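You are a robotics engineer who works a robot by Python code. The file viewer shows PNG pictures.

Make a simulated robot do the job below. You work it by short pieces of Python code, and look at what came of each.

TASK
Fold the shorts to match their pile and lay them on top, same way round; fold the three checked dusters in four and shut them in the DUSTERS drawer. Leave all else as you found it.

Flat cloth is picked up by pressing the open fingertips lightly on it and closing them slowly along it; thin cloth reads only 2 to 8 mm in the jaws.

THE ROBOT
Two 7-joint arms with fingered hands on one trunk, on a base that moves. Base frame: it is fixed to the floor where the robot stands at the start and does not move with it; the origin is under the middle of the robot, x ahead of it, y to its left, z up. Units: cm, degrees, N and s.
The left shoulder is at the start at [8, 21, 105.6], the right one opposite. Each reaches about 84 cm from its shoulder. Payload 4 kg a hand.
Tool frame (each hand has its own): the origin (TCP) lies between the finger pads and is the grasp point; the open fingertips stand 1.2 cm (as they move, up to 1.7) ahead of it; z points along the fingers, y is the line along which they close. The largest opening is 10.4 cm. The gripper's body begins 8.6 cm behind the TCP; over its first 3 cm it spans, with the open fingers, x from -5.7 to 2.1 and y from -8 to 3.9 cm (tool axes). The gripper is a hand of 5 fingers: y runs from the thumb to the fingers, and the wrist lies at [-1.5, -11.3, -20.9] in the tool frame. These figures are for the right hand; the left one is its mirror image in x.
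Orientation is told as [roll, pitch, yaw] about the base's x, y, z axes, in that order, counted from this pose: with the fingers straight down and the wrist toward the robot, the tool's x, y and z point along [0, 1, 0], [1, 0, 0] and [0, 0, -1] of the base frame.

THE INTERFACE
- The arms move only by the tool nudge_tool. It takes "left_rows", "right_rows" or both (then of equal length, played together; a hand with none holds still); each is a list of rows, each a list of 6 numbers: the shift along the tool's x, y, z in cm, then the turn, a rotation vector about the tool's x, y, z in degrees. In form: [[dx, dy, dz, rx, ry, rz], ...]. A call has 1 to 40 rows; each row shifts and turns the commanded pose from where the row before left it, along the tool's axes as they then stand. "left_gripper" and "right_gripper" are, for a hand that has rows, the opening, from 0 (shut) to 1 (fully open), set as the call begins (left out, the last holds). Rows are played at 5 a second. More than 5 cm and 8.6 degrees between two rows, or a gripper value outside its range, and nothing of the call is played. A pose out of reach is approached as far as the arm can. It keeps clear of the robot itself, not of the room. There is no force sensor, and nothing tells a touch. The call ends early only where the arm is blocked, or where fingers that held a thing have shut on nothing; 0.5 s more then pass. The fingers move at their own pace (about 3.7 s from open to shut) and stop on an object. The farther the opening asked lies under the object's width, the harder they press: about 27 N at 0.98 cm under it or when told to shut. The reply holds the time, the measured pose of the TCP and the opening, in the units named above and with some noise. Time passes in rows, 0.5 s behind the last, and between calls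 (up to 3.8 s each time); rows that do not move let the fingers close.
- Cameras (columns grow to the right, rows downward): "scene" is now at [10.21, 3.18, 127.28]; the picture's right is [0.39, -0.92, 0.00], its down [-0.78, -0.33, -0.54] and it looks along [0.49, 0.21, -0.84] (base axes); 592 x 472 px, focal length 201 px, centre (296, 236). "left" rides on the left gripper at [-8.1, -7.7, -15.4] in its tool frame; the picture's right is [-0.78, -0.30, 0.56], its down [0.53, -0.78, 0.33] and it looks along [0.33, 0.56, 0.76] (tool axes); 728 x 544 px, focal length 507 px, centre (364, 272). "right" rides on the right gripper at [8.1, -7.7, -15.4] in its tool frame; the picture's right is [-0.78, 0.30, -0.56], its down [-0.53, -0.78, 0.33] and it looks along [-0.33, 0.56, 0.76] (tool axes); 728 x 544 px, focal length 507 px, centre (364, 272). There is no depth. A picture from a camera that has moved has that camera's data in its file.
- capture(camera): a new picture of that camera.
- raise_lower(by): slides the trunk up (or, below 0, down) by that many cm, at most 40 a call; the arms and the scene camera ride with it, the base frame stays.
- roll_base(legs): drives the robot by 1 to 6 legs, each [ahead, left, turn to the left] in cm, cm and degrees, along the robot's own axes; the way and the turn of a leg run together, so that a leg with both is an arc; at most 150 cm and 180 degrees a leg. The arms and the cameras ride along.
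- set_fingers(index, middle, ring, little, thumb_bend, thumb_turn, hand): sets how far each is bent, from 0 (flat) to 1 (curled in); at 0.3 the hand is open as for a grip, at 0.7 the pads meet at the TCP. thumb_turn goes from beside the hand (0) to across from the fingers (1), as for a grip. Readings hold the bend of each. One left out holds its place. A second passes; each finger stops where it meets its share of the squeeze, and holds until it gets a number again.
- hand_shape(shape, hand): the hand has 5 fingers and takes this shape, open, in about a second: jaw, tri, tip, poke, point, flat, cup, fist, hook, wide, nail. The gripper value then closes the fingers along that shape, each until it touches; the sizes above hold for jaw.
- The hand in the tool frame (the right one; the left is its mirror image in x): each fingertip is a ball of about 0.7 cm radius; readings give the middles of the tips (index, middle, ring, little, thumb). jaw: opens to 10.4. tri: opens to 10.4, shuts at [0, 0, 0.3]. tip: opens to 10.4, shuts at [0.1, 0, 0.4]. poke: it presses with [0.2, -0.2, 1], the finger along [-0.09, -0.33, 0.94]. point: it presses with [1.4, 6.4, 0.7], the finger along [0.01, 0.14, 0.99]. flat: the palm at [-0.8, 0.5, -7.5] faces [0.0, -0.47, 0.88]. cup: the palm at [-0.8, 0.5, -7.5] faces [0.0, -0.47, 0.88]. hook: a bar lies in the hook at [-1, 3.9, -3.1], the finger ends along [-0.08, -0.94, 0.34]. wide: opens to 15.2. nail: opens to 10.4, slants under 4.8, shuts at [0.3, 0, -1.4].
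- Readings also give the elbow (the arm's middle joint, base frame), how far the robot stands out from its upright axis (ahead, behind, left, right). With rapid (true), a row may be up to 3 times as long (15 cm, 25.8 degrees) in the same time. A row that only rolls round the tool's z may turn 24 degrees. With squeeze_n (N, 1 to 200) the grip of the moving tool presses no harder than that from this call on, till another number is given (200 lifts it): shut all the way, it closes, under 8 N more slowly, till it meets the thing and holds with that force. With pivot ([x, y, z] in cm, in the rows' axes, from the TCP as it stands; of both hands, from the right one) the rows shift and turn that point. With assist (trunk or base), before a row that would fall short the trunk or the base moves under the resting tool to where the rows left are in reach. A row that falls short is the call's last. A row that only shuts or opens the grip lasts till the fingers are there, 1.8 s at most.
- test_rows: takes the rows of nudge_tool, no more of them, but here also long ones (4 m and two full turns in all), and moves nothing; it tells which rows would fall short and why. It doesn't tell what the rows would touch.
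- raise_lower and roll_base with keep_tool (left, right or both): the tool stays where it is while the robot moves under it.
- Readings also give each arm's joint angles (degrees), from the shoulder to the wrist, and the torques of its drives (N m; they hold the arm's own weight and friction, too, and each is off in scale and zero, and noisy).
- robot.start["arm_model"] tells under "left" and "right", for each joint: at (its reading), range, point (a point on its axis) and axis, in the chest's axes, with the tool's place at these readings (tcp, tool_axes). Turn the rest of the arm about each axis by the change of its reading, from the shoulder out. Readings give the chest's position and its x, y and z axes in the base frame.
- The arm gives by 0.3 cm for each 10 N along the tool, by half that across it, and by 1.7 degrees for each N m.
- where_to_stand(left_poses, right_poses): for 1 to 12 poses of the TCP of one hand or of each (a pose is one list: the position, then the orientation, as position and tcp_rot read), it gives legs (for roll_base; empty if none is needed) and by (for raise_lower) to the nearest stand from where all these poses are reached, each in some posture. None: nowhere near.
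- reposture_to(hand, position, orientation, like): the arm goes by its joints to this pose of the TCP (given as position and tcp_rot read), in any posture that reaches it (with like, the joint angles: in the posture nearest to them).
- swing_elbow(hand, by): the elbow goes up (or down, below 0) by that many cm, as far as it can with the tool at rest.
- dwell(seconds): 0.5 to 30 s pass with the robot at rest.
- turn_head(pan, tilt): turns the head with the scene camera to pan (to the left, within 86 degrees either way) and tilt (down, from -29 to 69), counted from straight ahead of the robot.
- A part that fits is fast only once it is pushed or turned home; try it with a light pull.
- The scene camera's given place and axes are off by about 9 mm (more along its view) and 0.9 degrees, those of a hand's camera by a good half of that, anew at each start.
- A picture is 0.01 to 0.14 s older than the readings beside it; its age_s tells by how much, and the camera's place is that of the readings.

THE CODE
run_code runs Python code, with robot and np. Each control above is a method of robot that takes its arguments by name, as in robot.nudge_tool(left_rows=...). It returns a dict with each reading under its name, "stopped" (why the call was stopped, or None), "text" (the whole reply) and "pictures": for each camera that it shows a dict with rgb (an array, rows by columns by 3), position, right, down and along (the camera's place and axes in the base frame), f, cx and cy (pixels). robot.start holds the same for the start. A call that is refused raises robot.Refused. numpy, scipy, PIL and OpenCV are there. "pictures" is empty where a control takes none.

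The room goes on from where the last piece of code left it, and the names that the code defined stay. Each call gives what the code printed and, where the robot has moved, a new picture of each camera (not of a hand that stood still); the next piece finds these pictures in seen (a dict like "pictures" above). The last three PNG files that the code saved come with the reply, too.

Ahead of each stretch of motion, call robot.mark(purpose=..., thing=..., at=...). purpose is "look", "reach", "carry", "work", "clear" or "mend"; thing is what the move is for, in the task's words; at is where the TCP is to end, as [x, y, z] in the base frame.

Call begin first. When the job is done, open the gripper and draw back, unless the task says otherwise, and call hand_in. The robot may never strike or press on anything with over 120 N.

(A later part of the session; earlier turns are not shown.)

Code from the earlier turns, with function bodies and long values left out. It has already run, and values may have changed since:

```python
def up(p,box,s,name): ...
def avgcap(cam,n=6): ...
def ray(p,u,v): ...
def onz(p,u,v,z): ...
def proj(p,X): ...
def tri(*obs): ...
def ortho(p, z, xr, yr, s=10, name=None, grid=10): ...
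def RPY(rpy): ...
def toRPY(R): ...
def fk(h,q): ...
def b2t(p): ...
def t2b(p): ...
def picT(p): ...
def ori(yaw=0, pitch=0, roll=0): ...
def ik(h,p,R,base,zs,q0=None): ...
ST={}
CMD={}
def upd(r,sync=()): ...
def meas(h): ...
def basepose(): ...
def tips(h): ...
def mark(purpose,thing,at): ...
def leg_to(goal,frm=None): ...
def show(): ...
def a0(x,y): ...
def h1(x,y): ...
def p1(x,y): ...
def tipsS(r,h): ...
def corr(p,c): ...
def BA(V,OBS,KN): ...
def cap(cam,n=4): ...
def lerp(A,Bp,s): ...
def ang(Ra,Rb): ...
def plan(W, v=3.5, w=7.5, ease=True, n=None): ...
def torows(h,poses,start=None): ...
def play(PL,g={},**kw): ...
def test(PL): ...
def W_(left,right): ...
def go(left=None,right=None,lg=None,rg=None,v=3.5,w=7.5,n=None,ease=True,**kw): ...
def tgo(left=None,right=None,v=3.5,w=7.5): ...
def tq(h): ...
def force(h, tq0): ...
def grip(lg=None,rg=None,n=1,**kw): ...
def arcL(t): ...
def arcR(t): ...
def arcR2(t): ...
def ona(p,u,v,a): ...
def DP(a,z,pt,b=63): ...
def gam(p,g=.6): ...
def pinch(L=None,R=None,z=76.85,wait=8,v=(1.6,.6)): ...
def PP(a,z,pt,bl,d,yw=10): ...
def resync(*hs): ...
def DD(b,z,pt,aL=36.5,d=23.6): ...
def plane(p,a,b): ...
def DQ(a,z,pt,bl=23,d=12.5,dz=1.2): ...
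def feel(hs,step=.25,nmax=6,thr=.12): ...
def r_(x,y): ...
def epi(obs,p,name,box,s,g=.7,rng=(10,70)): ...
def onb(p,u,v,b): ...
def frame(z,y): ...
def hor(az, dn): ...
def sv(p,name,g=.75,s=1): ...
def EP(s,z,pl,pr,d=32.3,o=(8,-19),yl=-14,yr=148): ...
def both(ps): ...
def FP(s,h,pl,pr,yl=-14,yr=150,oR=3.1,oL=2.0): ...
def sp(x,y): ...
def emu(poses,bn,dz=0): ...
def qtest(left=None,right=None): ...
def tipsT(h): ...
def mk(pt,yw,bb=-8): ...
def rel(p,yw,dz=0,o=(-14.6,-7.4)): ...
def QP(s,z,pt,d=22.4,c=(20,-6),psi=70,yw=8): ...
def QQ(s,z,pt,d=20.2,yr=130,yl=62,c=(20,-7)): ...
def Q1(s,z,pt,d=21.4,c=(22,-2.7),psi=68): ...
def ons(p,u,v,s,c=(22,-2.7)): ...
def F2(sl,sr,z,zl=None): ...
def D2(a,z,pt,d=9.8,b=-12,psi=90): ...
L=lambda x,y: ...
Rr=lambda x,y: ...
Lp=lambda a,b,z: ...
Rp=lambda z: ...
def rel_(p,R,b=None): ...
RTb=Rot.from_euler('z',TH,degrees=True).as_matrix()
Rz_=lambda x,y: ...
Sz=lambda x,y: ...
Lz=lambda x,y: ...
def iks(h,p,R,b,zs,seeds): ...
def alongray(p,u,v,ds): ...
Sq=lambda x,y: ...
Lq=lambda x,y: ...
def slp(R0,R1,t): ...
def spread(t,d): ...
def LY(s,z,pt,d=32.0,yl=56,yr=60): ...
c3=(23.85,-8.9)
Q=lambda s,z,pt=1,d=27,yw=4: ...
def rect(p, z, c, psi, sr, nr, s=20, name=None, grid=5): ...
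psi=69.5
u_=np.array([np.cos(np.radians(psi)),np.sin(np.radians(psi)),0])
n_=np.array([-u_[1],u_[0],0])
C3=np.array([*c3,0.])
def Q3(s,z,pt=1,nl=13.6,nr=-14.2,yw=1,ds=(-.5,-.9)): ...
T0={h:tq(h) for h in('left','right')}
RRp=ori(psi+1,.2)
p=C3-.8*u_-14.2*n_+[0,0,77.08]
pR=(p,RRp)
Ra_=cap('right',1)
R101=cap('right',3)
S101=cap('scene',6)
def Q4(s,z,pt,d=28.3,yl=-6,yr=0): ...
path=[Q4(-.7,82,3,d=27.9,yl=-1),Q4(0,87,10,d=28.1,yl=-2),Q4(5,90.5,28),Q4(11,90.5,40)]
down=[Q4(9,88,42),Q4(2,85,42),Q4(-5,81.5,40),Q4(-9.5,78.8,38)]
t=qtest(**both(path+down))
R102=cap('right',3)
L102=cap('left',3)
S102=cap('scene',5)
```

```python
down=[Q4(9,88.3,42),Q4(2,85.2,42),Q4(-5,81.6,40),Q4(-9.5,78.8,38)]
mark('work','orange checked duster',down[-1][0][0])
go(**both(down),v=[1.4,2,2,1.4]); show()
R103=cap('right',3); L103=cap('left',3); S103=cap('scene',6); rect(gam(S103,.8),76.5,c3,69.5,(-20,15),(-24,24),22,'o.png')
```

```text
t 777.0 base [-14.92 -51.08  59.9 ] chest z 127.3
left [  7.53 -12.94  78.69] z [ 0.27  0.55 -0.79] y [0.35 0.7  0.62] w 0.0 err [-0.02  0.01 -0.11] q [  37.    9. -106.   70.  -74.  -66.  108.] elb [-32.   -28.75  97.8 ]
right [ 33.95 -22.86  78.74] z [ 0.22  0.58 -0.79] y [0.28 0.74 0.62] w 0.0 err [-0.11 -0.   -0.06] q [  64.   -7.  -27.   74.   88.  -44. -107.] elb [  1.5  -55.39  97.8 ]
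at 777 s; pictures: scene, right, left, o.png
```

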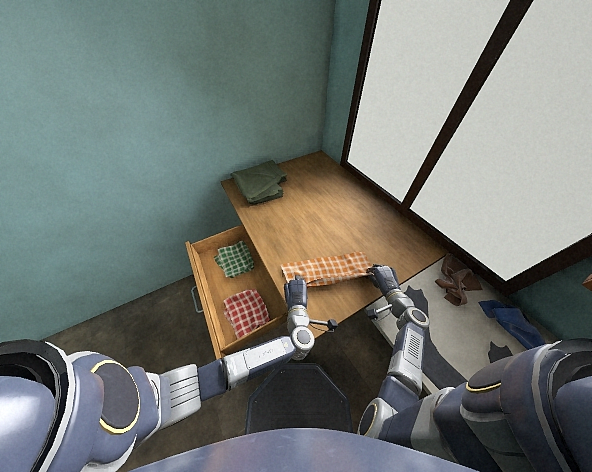

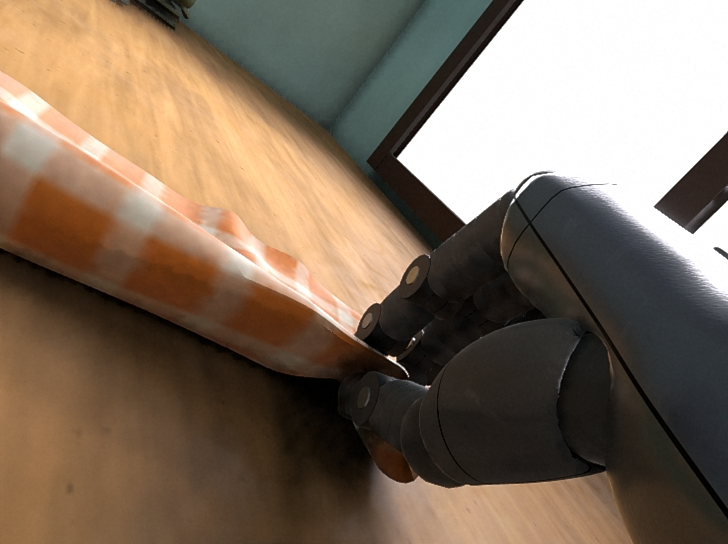

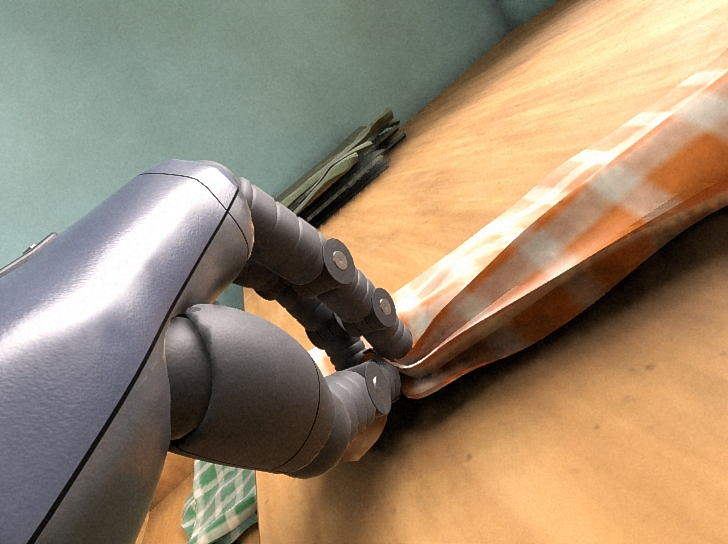

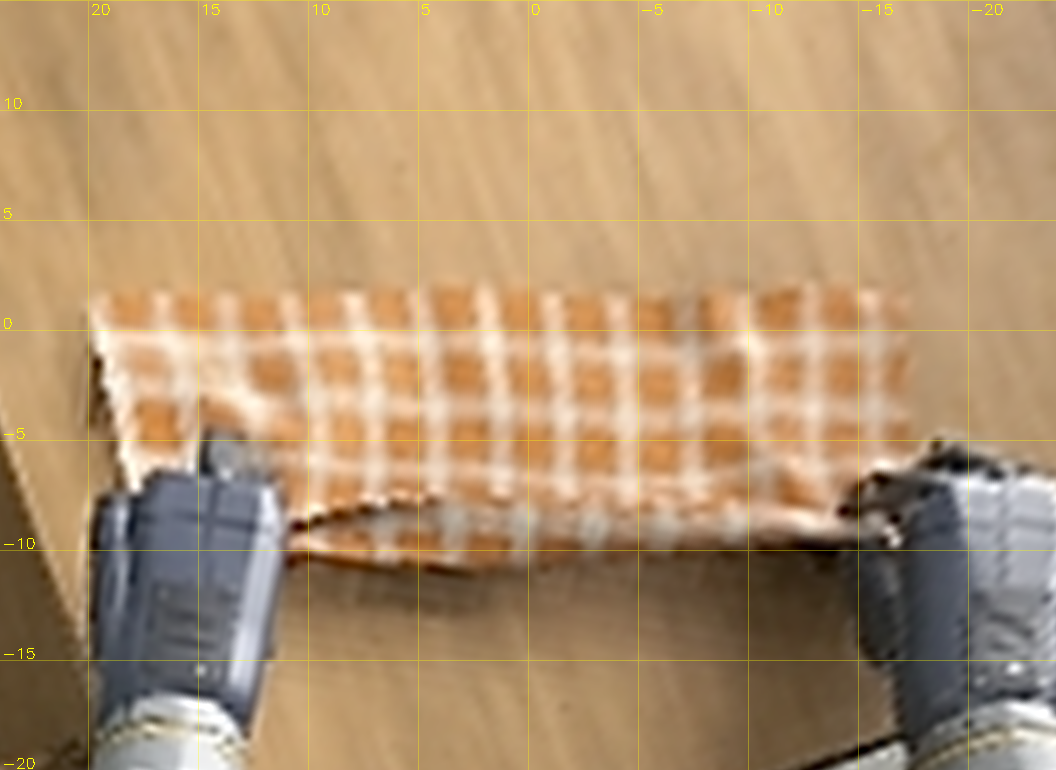

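```python
mark('clear','orange checked duster',Q4(-16,86,15)[0][0])
go(**both([Q4(-9.8,78.7,36)]),lg=.25,rg=.25,n=5)
go(**both([Q4(-12.5,78.4,24),Q4(-16.5,78.4,20),Q4(-17,82,16),Q4(-14,89,8,d=30)]),v=[1,1.2,1.8,2.5]); show()
R104=cap('right',3); L104=cap('left',3); S104=cap('scene',8); rect(gam(S104,.8),76.5,c3,69.5,(-20,10),(-24,24),22,'o.png')
rect(gam(R104,1.1),76.5,c3,69.5,(-20,10),(-24,24),22,'r.png');rect(gam(L104,1.1),76.5,c3,69.5,(-20,10),(-24,24),22,'l.png')
```

```text
t 782.3 base [-14.92 -51.08  59.9 ] chest z 127.31
left [  5.2  -16.94  88.89] z [ 0.06  0.12 -0.99] y [0.44 0.89 0.14] w 2.73 err [ 0.02 -0.07 -0.11] q [ 57. -10. -99. 105. -41. -73.  43.] elb [-28.91 -39.3   97.8 ]
right [ 33.2  -27.38  88.92] z [ 0.05  0.13 -0.99] y [0.35 0.93 0.14] w 2.7 err [-0.08 -0.01 -0.08] q [ 61.   0. -32. 107.  28. -71. -38.] elb [  5.42 -55.91  97.3 ]
at 782 s; pictures: scene, right, left, o.png, r.png, l.png
```

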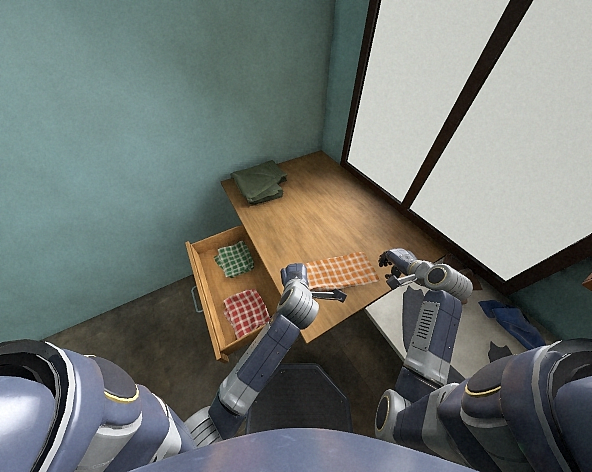

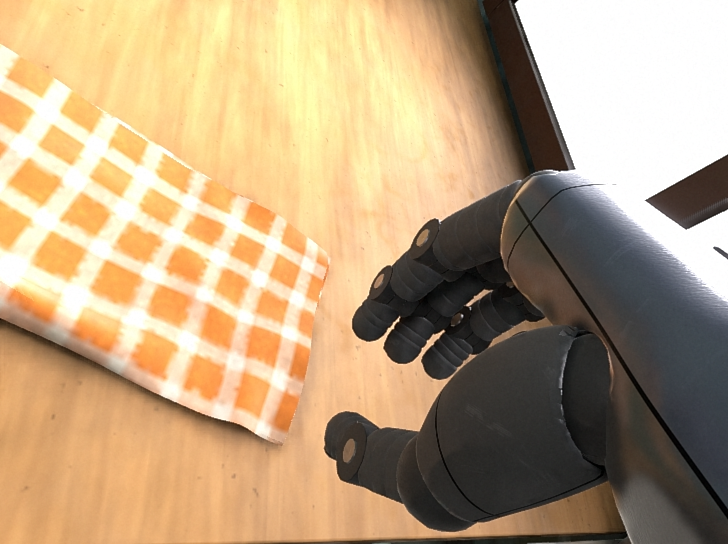

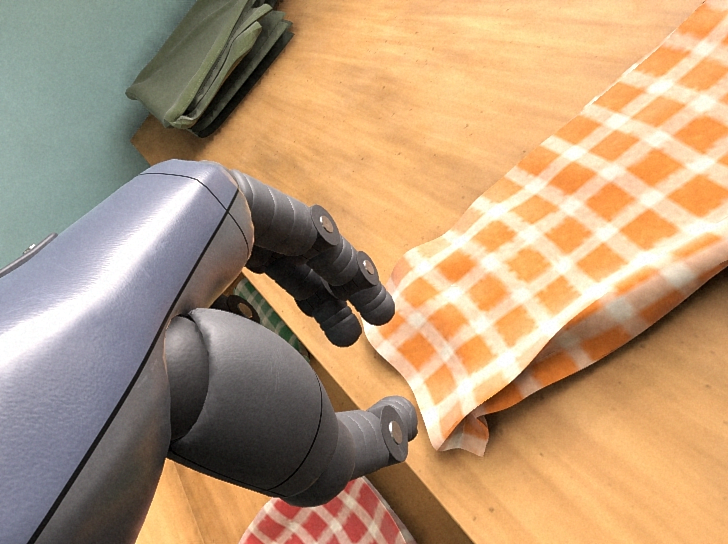

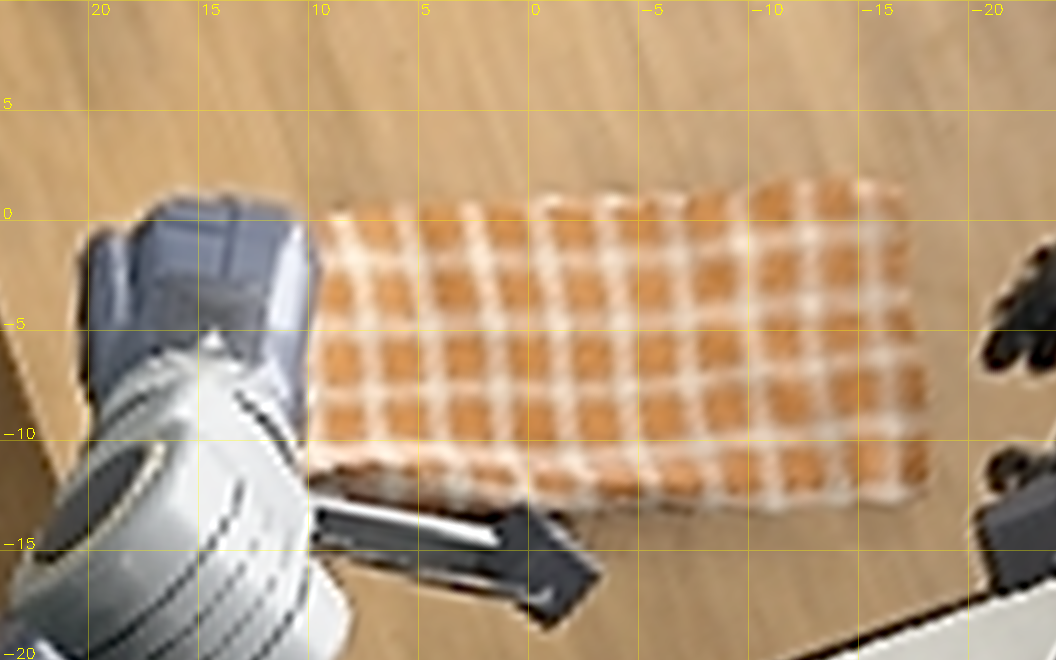

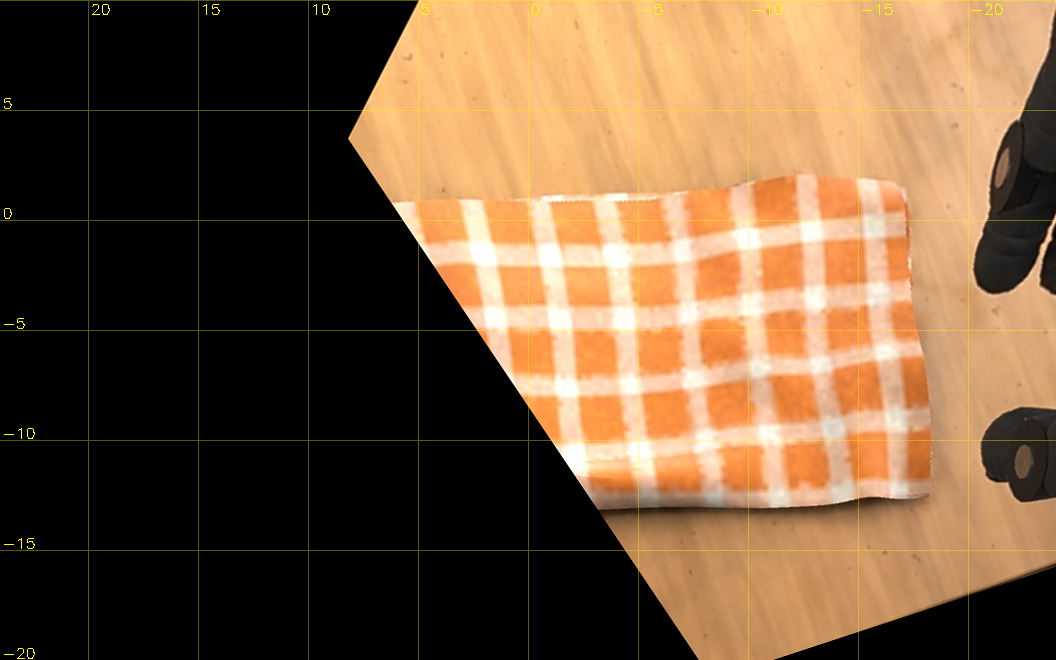

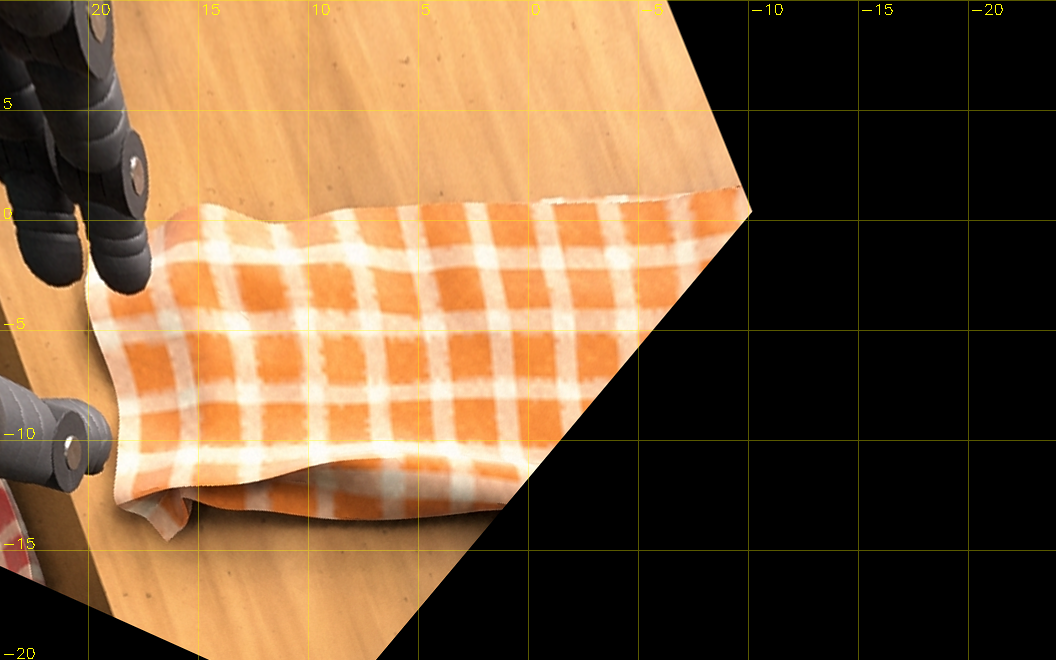

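```python
PRt=C3-10.8*u_+.5*n_; PLt=C3-1.45*u_+1.4*n_; dv=PLt-PRt; psi2=np.degrees(np.arctan2(dv[1],dv[0])); d2=np.linalg.norm(dv); print(PRt,PLt,psi2,d2)
def G2(z,pt=.4,ds=0,sep=0): 
    e=dv/d2; return (PLt+sep*e+[0,0,z],ori(psi2-90,pt)),(PRt-sep*e+[0,0,z],ori(psi2+90,pt))
mid=((np.array([12,-6,90.]),ori(25,4)),(np.array([28,-25,90.]),ori(118,4)))
path=[mid,G2(85,1,sep=1.5),G2(77.3)]
print(qtest(**both(path)))
dr=[G2(92),D2(-10,93,0,d=d2,b=-12),D2(-30,92,0,d=d2,b=-12),D2(-36,86,0,d=d2,b=-12),D2(-35,83,0,d=d2,b=-12),D2(-26,78,-5,d=d2,b=-12),D2(-13.5,73.5,-6,d=d2,b=-12),D2(-9,68,2,d=d2,b=-12)]
print(qtest(**both(path+dr)))
bp=basepose()
for zs in(127.3,117.3):
    print(zs)
    for P in [G2(77.3),dr[3],dr[-1]]:
        print('  L',iks('left',*P[0],bp,zs,[ST['left_joint angles'],[60,60,-110,70,90,-40,-45]]))
        print('  R',iks('right',*P[1],bp,zs,[ST['right_joint angles'],[20,60,-45,60,110,-80,-50],[-20,40,-55,50,-110,62,103]]))
```

```text
[ 19.6  -18.84   0.  ] [22.03 -9.77  0.  ] 74.998162724981 9.39321563683066
left hand would fall short: row 6, 7, 8, 9, 10, 11, 12 (row 6: joint 1 at its end (1 is at the shoulder); short by 0.6 cm and 2.0 degrees; another posture of the arm reaches the last pose; with assist the robot looks for a place from which the rows are in reac
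left hand would fall short: row 6, 7, 8, 9, 10, 11, 12, 21, 22, 23, 24, 25, 26, 27, 28, 34, 35, 36 (row 6: joint 1 at its end (1 is at the shoulder); short by 0.6 cm and 2.0 degrees; another posture of the arm reaches the last pose; with assist the robot looks
127.3
  L [(np.float64(0.0), [-15.0, 48.0, -37.0, 27.0, 63.0, -47.0, -61.0], 25, [-15.0, -18.0, 106.0]), (np.float64(0.0), [-9.0, 58.0, -88.0, 27.0, 109.0, -36.0, -60.0], 25, [-15.0, -13.0, 111.0])]
  R [(np.float64(0.0), [26.0, 31.0, -41.0, 56.0, 57.0, -88.0, -102.0], 27, [20.0, -48.0, 101.0]), (np.float64(0.0), [38.0, 42.0, -76.0, 56.0, 81.0, -76.0, -97.0], 39, [26.0, -49.0, 105.0]), (np.float64(0.0), [31.0, 34.0, -52.0, 56.0, -116.0, 85.0, 80.0], 30, [22.0, -49.0, 102.0])]
  L [(np.float64(0.0), [95.0, 28.0, -52.0, 82.0, 59.0, -105.0, -95.0], 10, [-41.0, -30.0, 100.0]), (np.float64(0.0), [104.0, 69.0, -110.0, 82.0, 111.0, -64.0, -91.0], 3, [-57.0, -28.0, 117.0])]
  R [(np.float64(0.0), [-61.0, 60.0, -26.0, 20.0, 56.0, -58.0, -63.0], 18, [-5.0, -33.0, 111.0]), (np.float64(0.0), [-56.0, 65.0, -64.0, 20.0, 91.0, -52.0, -61.0], 18, [-3.0, -30.0, 114.0]), (np.float64(0.0), [-58.0, 63.0, -49.0, 20.0, -104.0, 54.0, 119.0], 18, [-3.0, -31.0, 112.0])]
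  L [(np.float64(0.0), [54.0, 20.0, -60.0, 55.0, 62.0, -55.0, -85.0], 53, [-34.0, -26.0, 99.0]), (np.float64(0.0), [59.0, 39.0, -104.0, 55.0, 98.0, -36.0, -80.0], 43, [-40.0, -18.0, 105.0])]
  R [(np.float64(0.0), [-33.0, 41.0, -24.0, 17.0, 60.0, -58.0, -102.0], 15, [7.0, -36.0, 104.0]), (np.float64(0.0), [-27.0, 45.0, -62.0, 17.0, 94.0, -53.0, -100.0], 15, [10.0, -34.0, 105.0]), (np.float64(0.0), [-29.0, 43.0, -47.0, 17.0, -100.0, 55.0, 80.0], 15, [9.0, -35.0, 105.0])]
117.3
  L [(np.float64(0.0), [-6.0, 51.0, -48.0, 49.0, 59.0, -59.0, -43.0], 47, [-17.0, -15.0, 97.0]), (np.float64(0.0), [1.0, 69.0, -94.0, 49.0, 99.0, -40.0, -38.0], 47, [-17.0, -8.0, 107.0])]
  R [(np.float64(0.0), [30.0, 34.0, -41.0, 72.0, 60.0, -100.0, -89.0], 15, [22.0, -48.0, 92.0]), (np.float64(0.0), [43.0, 49.0, -75.0, 72.0, 83.0, -85.0, -84.0], 30, [29.0, -50.0, 97.0]), (np.float64(0.0), [34.0, 37.0, -49.0, 72.0, -115.0, 97.0, 93.0], 18, [23.0, -49.0, 92.0])]
  L [(np.float64(0.0), [96.0, 39.0, -53.0, 92.0, 73.0, -112.0, -79.0], 3, [-46.0, -28.0, 93.0]), (np.float64(0.0), [104.0, 87.0, -109.0, 92.0, 126.0, -64.0, -87.0], 3, [-58.0, -27.0, 117.0])]
  R [(np.float64(0.0), [-56.0, 63.0, -33.0, 37.0, 56.0, -70.0, -49.0], 35, [-3.0, -31.0, 102.0]), (np.float64(0.0), [-49.0, 71.0, -67.0, 37.0, 86.0, -60.0, -45.0], 35, [0.0, -28.0, 107.0]), (np.float64(0.0), [-51.0, 67.0, -51.0, 37.0, -108.0, 65.0, 134.0], 35, [-1.0, -29.0, 104.0])]
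  L [(np.float64(0.0), [66.0, 20.0, -68.0, 77.0, 55.0, -69.0, -69.0], 41, [-36.0, -27.0, 89.0]), (np.float64(0.0), [66.0, 54.0, -112.0, 77.0, 92.0, -36.0, -57.0], 35, [-45.0, -15.0, 100.0])]
  R [(np.float64(0.0), [-18.0, 37.0, -42.0, 50.0, 59.0, -71.0, -80.0], 44, [12.0, -38.0, 93.0]), (np.float64(0.0), [-9.0, 47.0, -73.0, 50.0, 82.0, -61.0, -76.0], 48, [17.0, -35.0, 96.0]), (np.float64(0.0), [-13.0, 41.0, -56.0, 50.0, -112.0, 67.0, 102.0], 48, [14.0, -37.0, 94.0])]
at 782 s; pictures: scene
```

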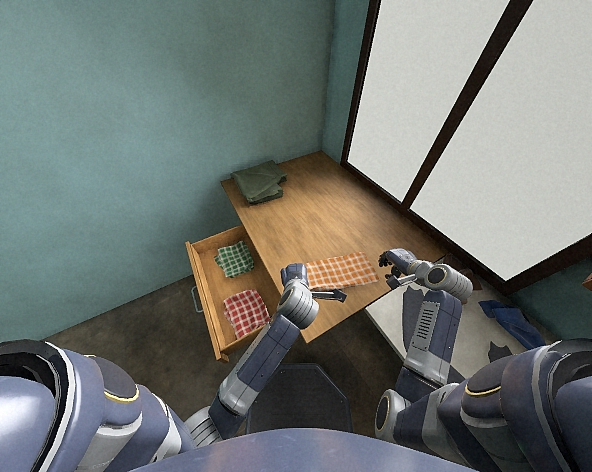

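```python
midR=(np.array([28,-25,91.]),ori(118,4))
for nm,Lw_ in dict(a=[((10,-2,93),ori(55,5)),((17,-3,91),ori(20,3))],b=[((2,-8,95),ori(30,4)),((12,-6,92),ori(0,2))],c=[((15,-10,92),ori(60,4)),((21,-8,90),ori(25,2))],d=[((5,-12,100),ori(45,4)),((15,-7,95),ori(10,2))],e=[((8,-16,90),ori(25,4)),((15,-12,89),ori(-10,2))]).items():
    print(nm,qtest(left=Lw_+[G2(85,1,sep=1.5)[0],G2(77.3)[0]])[:150])
print(qtest(right=[midR,G2(85,1,sep=1.5)[1],G2(77.3)[1]]))
```

```text
a left hand would fall short: row 4, 5, 6, 7, 8, 9, 10, 11, 12, 13, 15 (row 4: joint 1 at its end (1 is at the shoulder); short by 0.3 cm and 0.0 degree
b left hand would fall short: row 6, 7, 8, 9, 10, 11 (row 6: joint 1 at its end (1 is at the shoulder); short by 2.0 cm and 6.0 degrees; another posture
c left hand would fall short: row 7, 8, 9, 10, 11, 12, 13, 14 (row 7: joint 1, 2 at its end (1 is at the shoulder); short by 1.7 cm and 9.0 degrees; ano
d left hand would fall short: row 7, 8, 9, 10, 11 (row 7: joint 1, 2 at its end (1 is at the shoulder); short by 2.7 cm and 8.0 degrees; another posture
e left hand would fall short: row 9, 10, 11, 12 (row 9: joint 1 at its end (1 is at the shoulder); short by 1.1 cm and 4.0 degrees; another posture of t
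every row is in reach
at 782 s; pictures: scene
```

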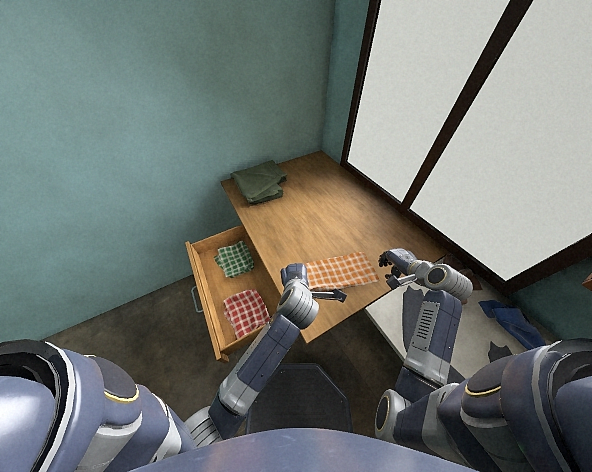

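```python
hv=G2(87,1,sep=2)
q,e,pts=ik('left',*hv[0],bp,127.3,[0,50,-65,45,80,-50,-55]); print(q,e)
mark('reach','orange checked duster',G2(77.3)[0][0])
r=robot.reposture_to(hand='left',position=[float(x) for x in t2b(hv[0][0])],orientation=[float(x) for x in toRPY(RTb@hv[0][1])],like=[float(x) for x in q]); upd(r); print(r['stopped'])
CMD['left']=meas('left'); show()
print(qtest(**both([(hv[0],midR),G2(84,.6,sep=.8),G2(77.3)]+dr)))
```

```text
[ -2.51  58.15 -64.83  42.47  77.25 -51.85 -45.1 ] 0.00027279495108317655
None
t 786.5 base [-14.92 -51.08  59.9 ] chest z 127.37
left [22.54 -7.87 86.97] z [ 0.01 -0.   -1.  ] y [ 0.97 -0.26  0.01] w 2.73 err [0. 0. 0.] q [ -2.  59. -68.  42.  79. -51. -44.] elb [-17.29 -11.48 111.4 ]
right [ 33.2  -27.38  88.91] z [ 0.05  0.13 -0.99] y [0.35 0.93 0.14] w 2.7 err [-0.08 -0.01 -0.09] q [ 61.   0. -32. 107.  28. -71. -39.] elb [  5.33 -55.93  97.4 ]
every row is in reach
at 787 s; pictures: scene, left
```

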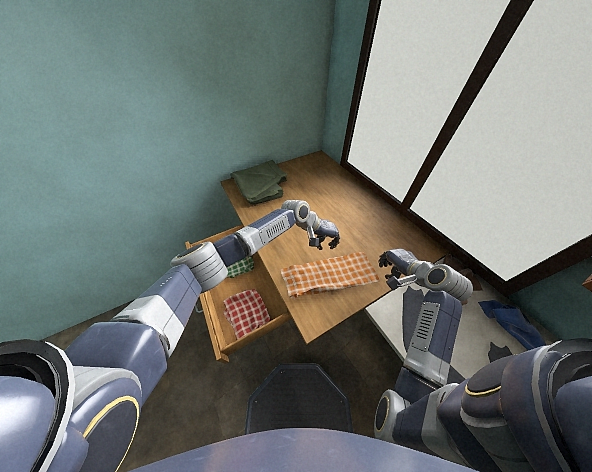

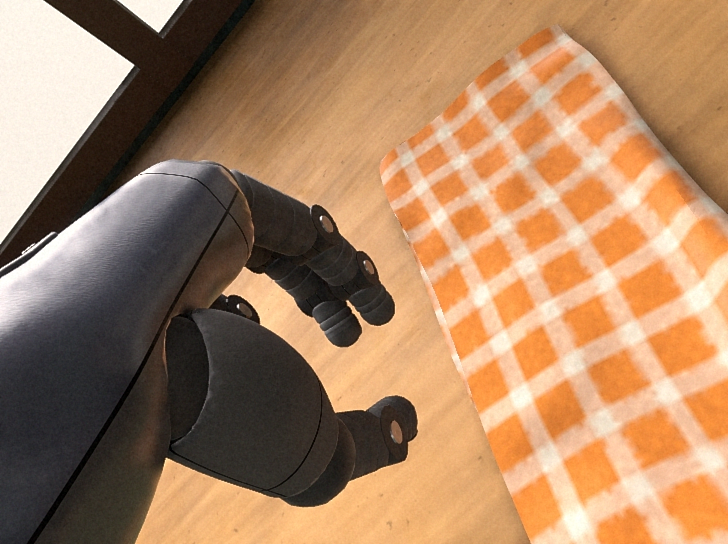

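```python
S105=cap('scene',10); L105=cap('left',3)
rect(gam(S105,.8),76.7,c3,69.5,(-18,6),(-22,24),26,'o.png',grid=2); rect(gam(L105,1),76.7,c3,69.5,(-18,6),(-22,24),26,'l.png',grid=2)
```

```text
at 787 s; pictures: o.png, l.png
```

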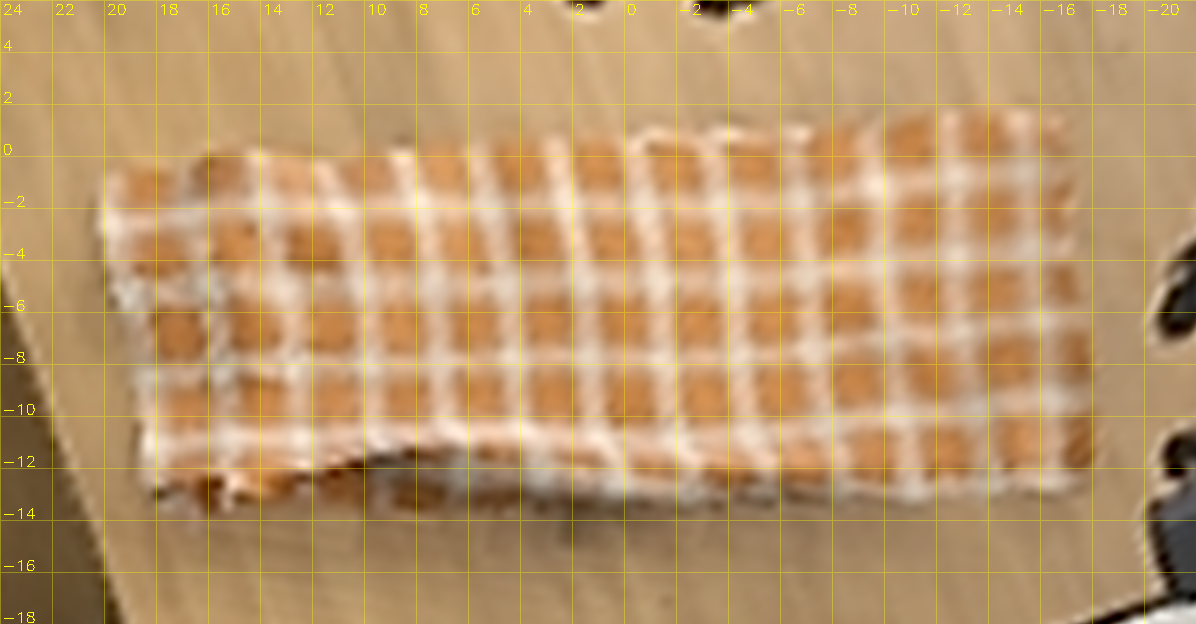

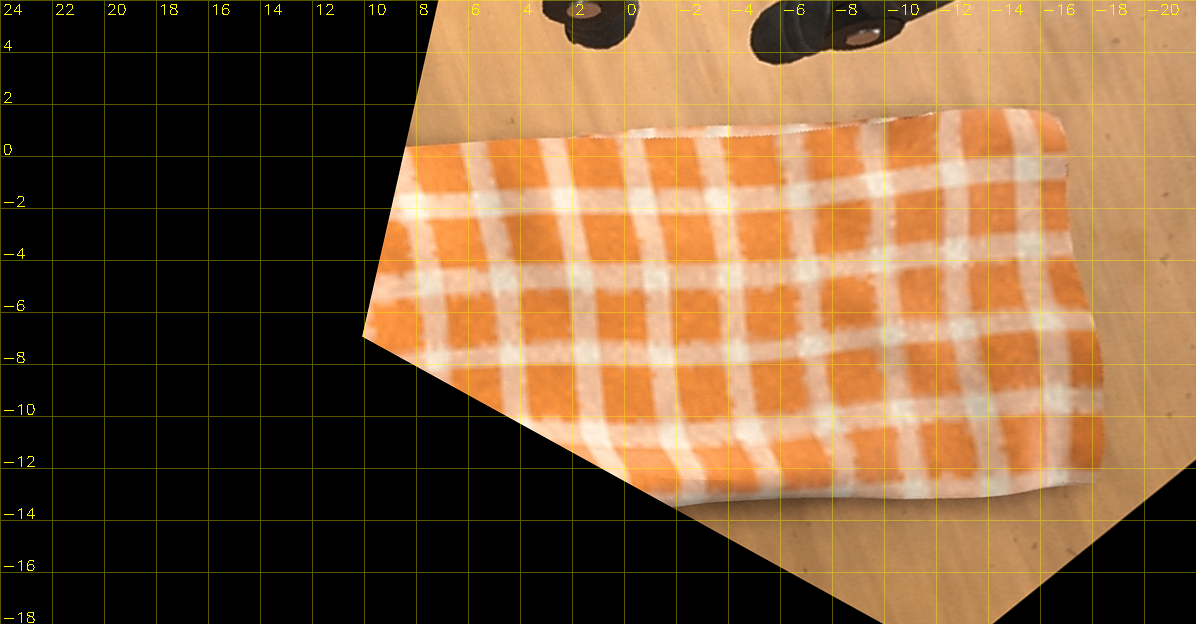

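```python
PRt=C3-10.85*u_+.3*n_; PLt=C3-1.45*u_+1.45*n_; dv=PLt-PRt; psi2=np.degrees(np.arctan2(dv[1],dv[0])); d2=np.linalg.norm(dv); print(psi2,d2)
e2=dv/d2; m2=np.array([e2[1],-e2[0],0])
go(**both([((hv[0][0]-[0,0,1],hv[0][1]),midR),G2(83.5,.5,sep=.6),G2(79.2)]),lg=.64,rg=.64,v=[3,2.6,1.6])
T0={h:tq(h) for h in('left','right')}
go(**both([G2(78),G2(77.25)]),v=[1,.4])
for h in T0: print(h,force(h,T0[h]),tips(h)[:,2]-.7,(tips(h)-PRt)@m2)
show()
```

```text
76.47492951599614 9.47008447691994
left [-1.16 -1.    3.71] [76.29 76.4  82.22 82.89 76.26] [ 4.05  4.04 -0.69 -0.85 -4.02]
right [-1.05 -0.84  4.53] [76.31 76.27 76.61 77.97 76.26] [-4.13 -4.04 -4.22 -4.31  4.04]
t 791.8 base [-14.92 -51.08  59.9 ] chest z 127.32
left [22.04 -9.72 77.37] z [ 0.01 -0.   -1.  ] y [ 0.97 -0.24  0.01] w 6.45 err [0.05 0.03 0.12] q [-10.  52. -63.  29.  82. -41. -56.] elb [-15.84 -15.11 108.1 ]
right [ 19.69 -18.92  77.33] z [-0.01  0.   -1.  ] y [-0.97  0.23  0.01] w 6.59 err [-0.08  0.04  0.08] q [  31.   34.  -50.   56.   63.  -86. -102.] elb [ 21.41 -48.57 101.7 ]
at 792 s; pictures: scene, right, left
```

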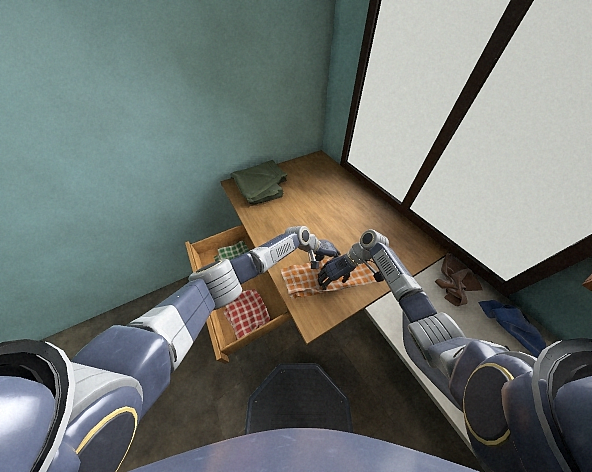

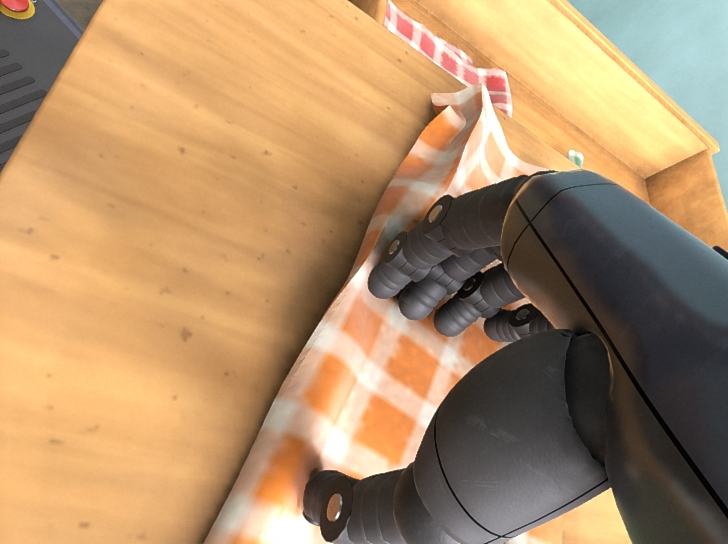

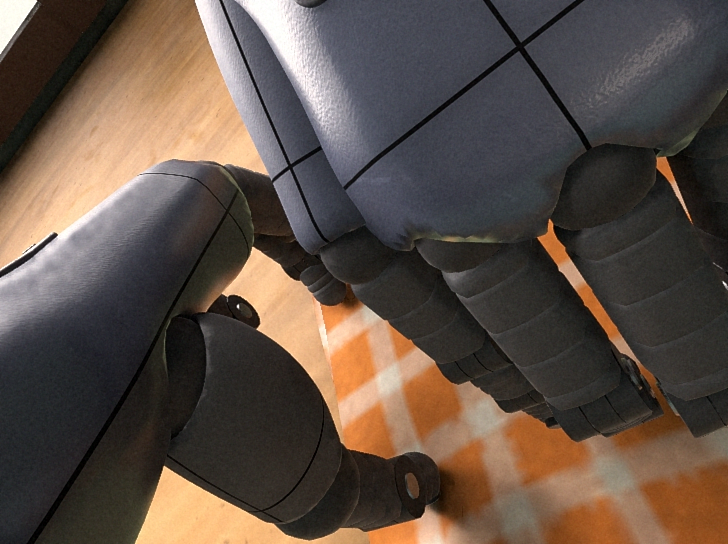

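```python
mark('work','orange checked duster',G2(77.1)[0][0])
go(**both([G2(77.12)]),n=1)
grip(lg=0,rg=0,n=13)
for h in T0: print(h,ST[h+'_grip_width'],force(h,T0[h]),ST[h+'_fingertips'])
R106=cap('right',3); L106=cap('left',3); S106=cap('scene',6)
rect(gam(S106,.8),76.7,c3,69.5,(-18,6),(-22,24),26,'o.png',grid=2); sv(R106,'r.png',.9); sv(L106,'l.png',.7)
```

```text
left 0.0 [-0.63 -1.78  6.33] [[-0.9, 0.05, 0.25], [0.87, 0.28, 0.25], [2.46, -0.51, -6.51], [3.72, -0.54, -6.98], [0.09, -1.31, 0.34]]
right 0.0 [0.93 1.5  7.97] [[0.67, 0.25, 0.31], [-0.91, 0.32, 0.49], [-2.71, 0.23, 0.1], [-4.32, 0.08, -1.24], [-0.04, -1.28, 0.39]]
at 798 s; pictures: scene, right, left, o.png, r.png, l.png
```

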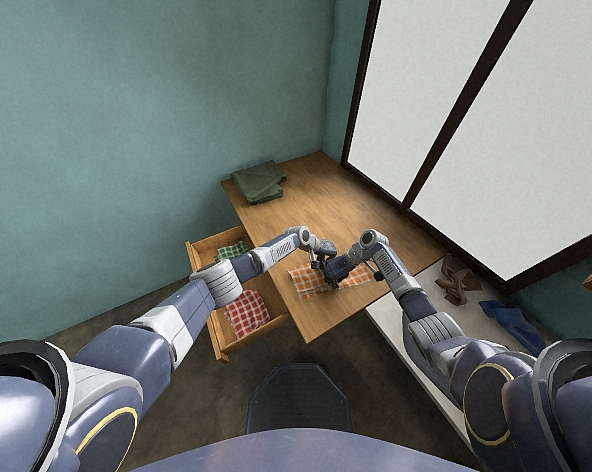

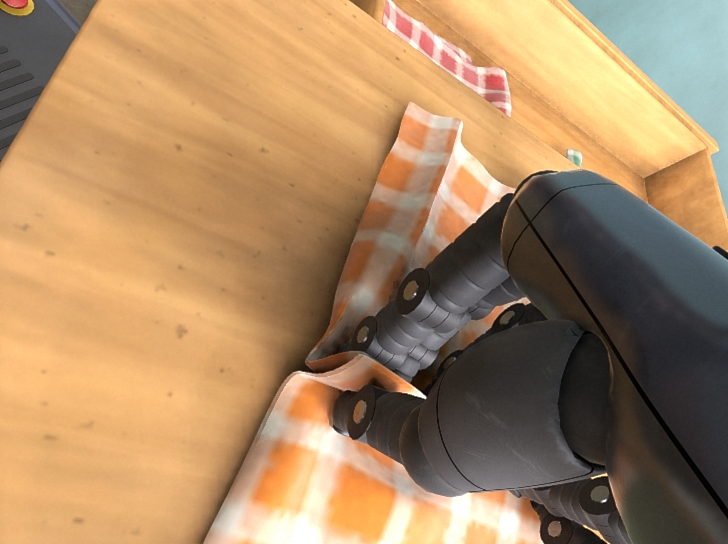

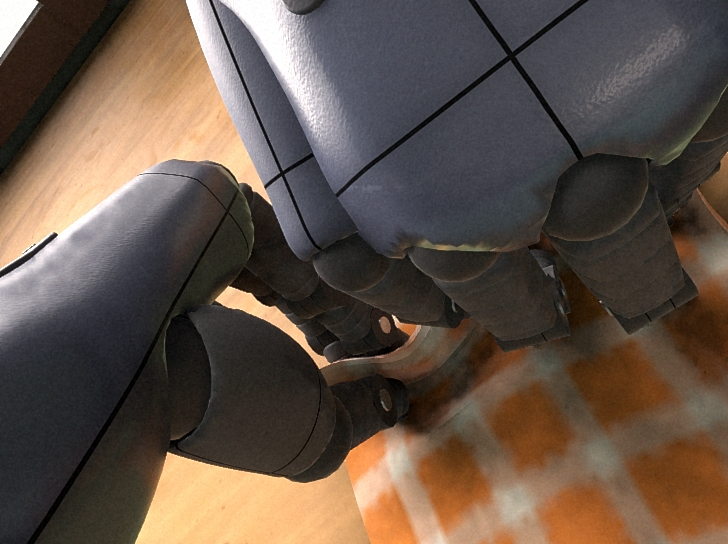

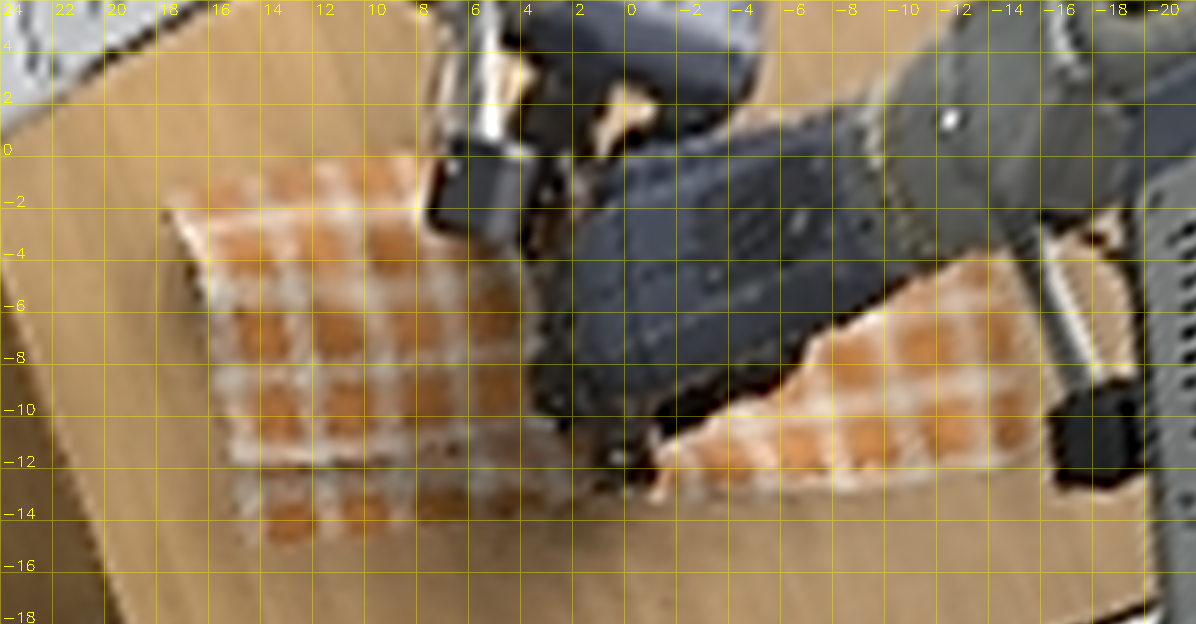

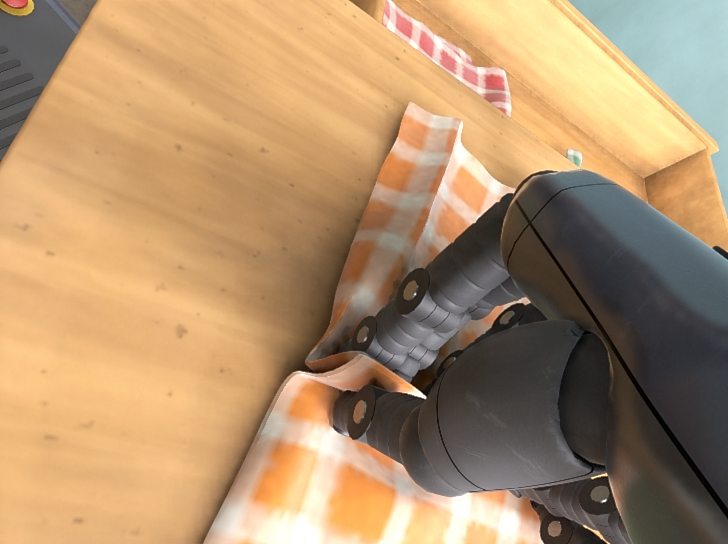

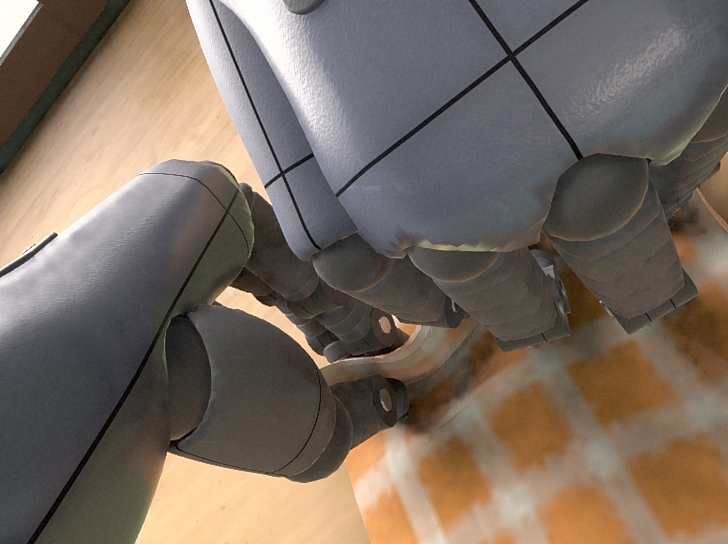

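```python
DD2=lambda a,z,pt=0:D2(a,z,pt,d=d2,b=-11.5)
up1=[G2(83),G2(92),DD2(5,95),DD2(-20,95),DD2(-33,92),DD2(-36,86)]
inn=[DD2(-35.5,84),DD2(-32,81,-2),DD2(-26,78.3,-5),DD2(-19,76,-7),DD2(-13.5,73.5,-6),DD2(-10.5,70.5,-2),DD2(-9,68.2,2)]
t=qtest(**both(up1+inn)); print(t)
if 'every' in t:
    mark('carry','orange checked duster',DD2(-9,68.2)[1][0])
    go(**both(up1),v=[1.4,2,3,3.2,2.6,1.6]); show()
    R107=cap('right',3); L107=cap('left',3); S107=cap('scene',6); up(gam(S107,.8),(130,230,290,380),6,'s.png'); sv(R107,'r.png',.8); sv(L107,'l.png',.7)
```

```text
every row is in reach
t 805.5 base [-14.92 -51.08  59.9 ] chest z 127.28
left [-36.26  -1.98  85.8 ] z [ 0. -0. -1.] y [1. 0. 0.] w 0.0 err [-0.26  0.05 -0.2 ] q [106.  47. -85.  81.  84. -86. -88.] elb [-51.04 -30.58 106.7 ]
right [-36.3  -11.44  85.89] z [ 0.  0. -1.] y [-1.  0. -0.] w 0.0 err [-0.3   0.06 -0.11] q [-58.  62. -44.  20.  72. -55. -62.] elb [ -4.1  -31.45 112.1 ]
at 806 s; pictures: scene, right, left, s.png, r.png, l.png
```

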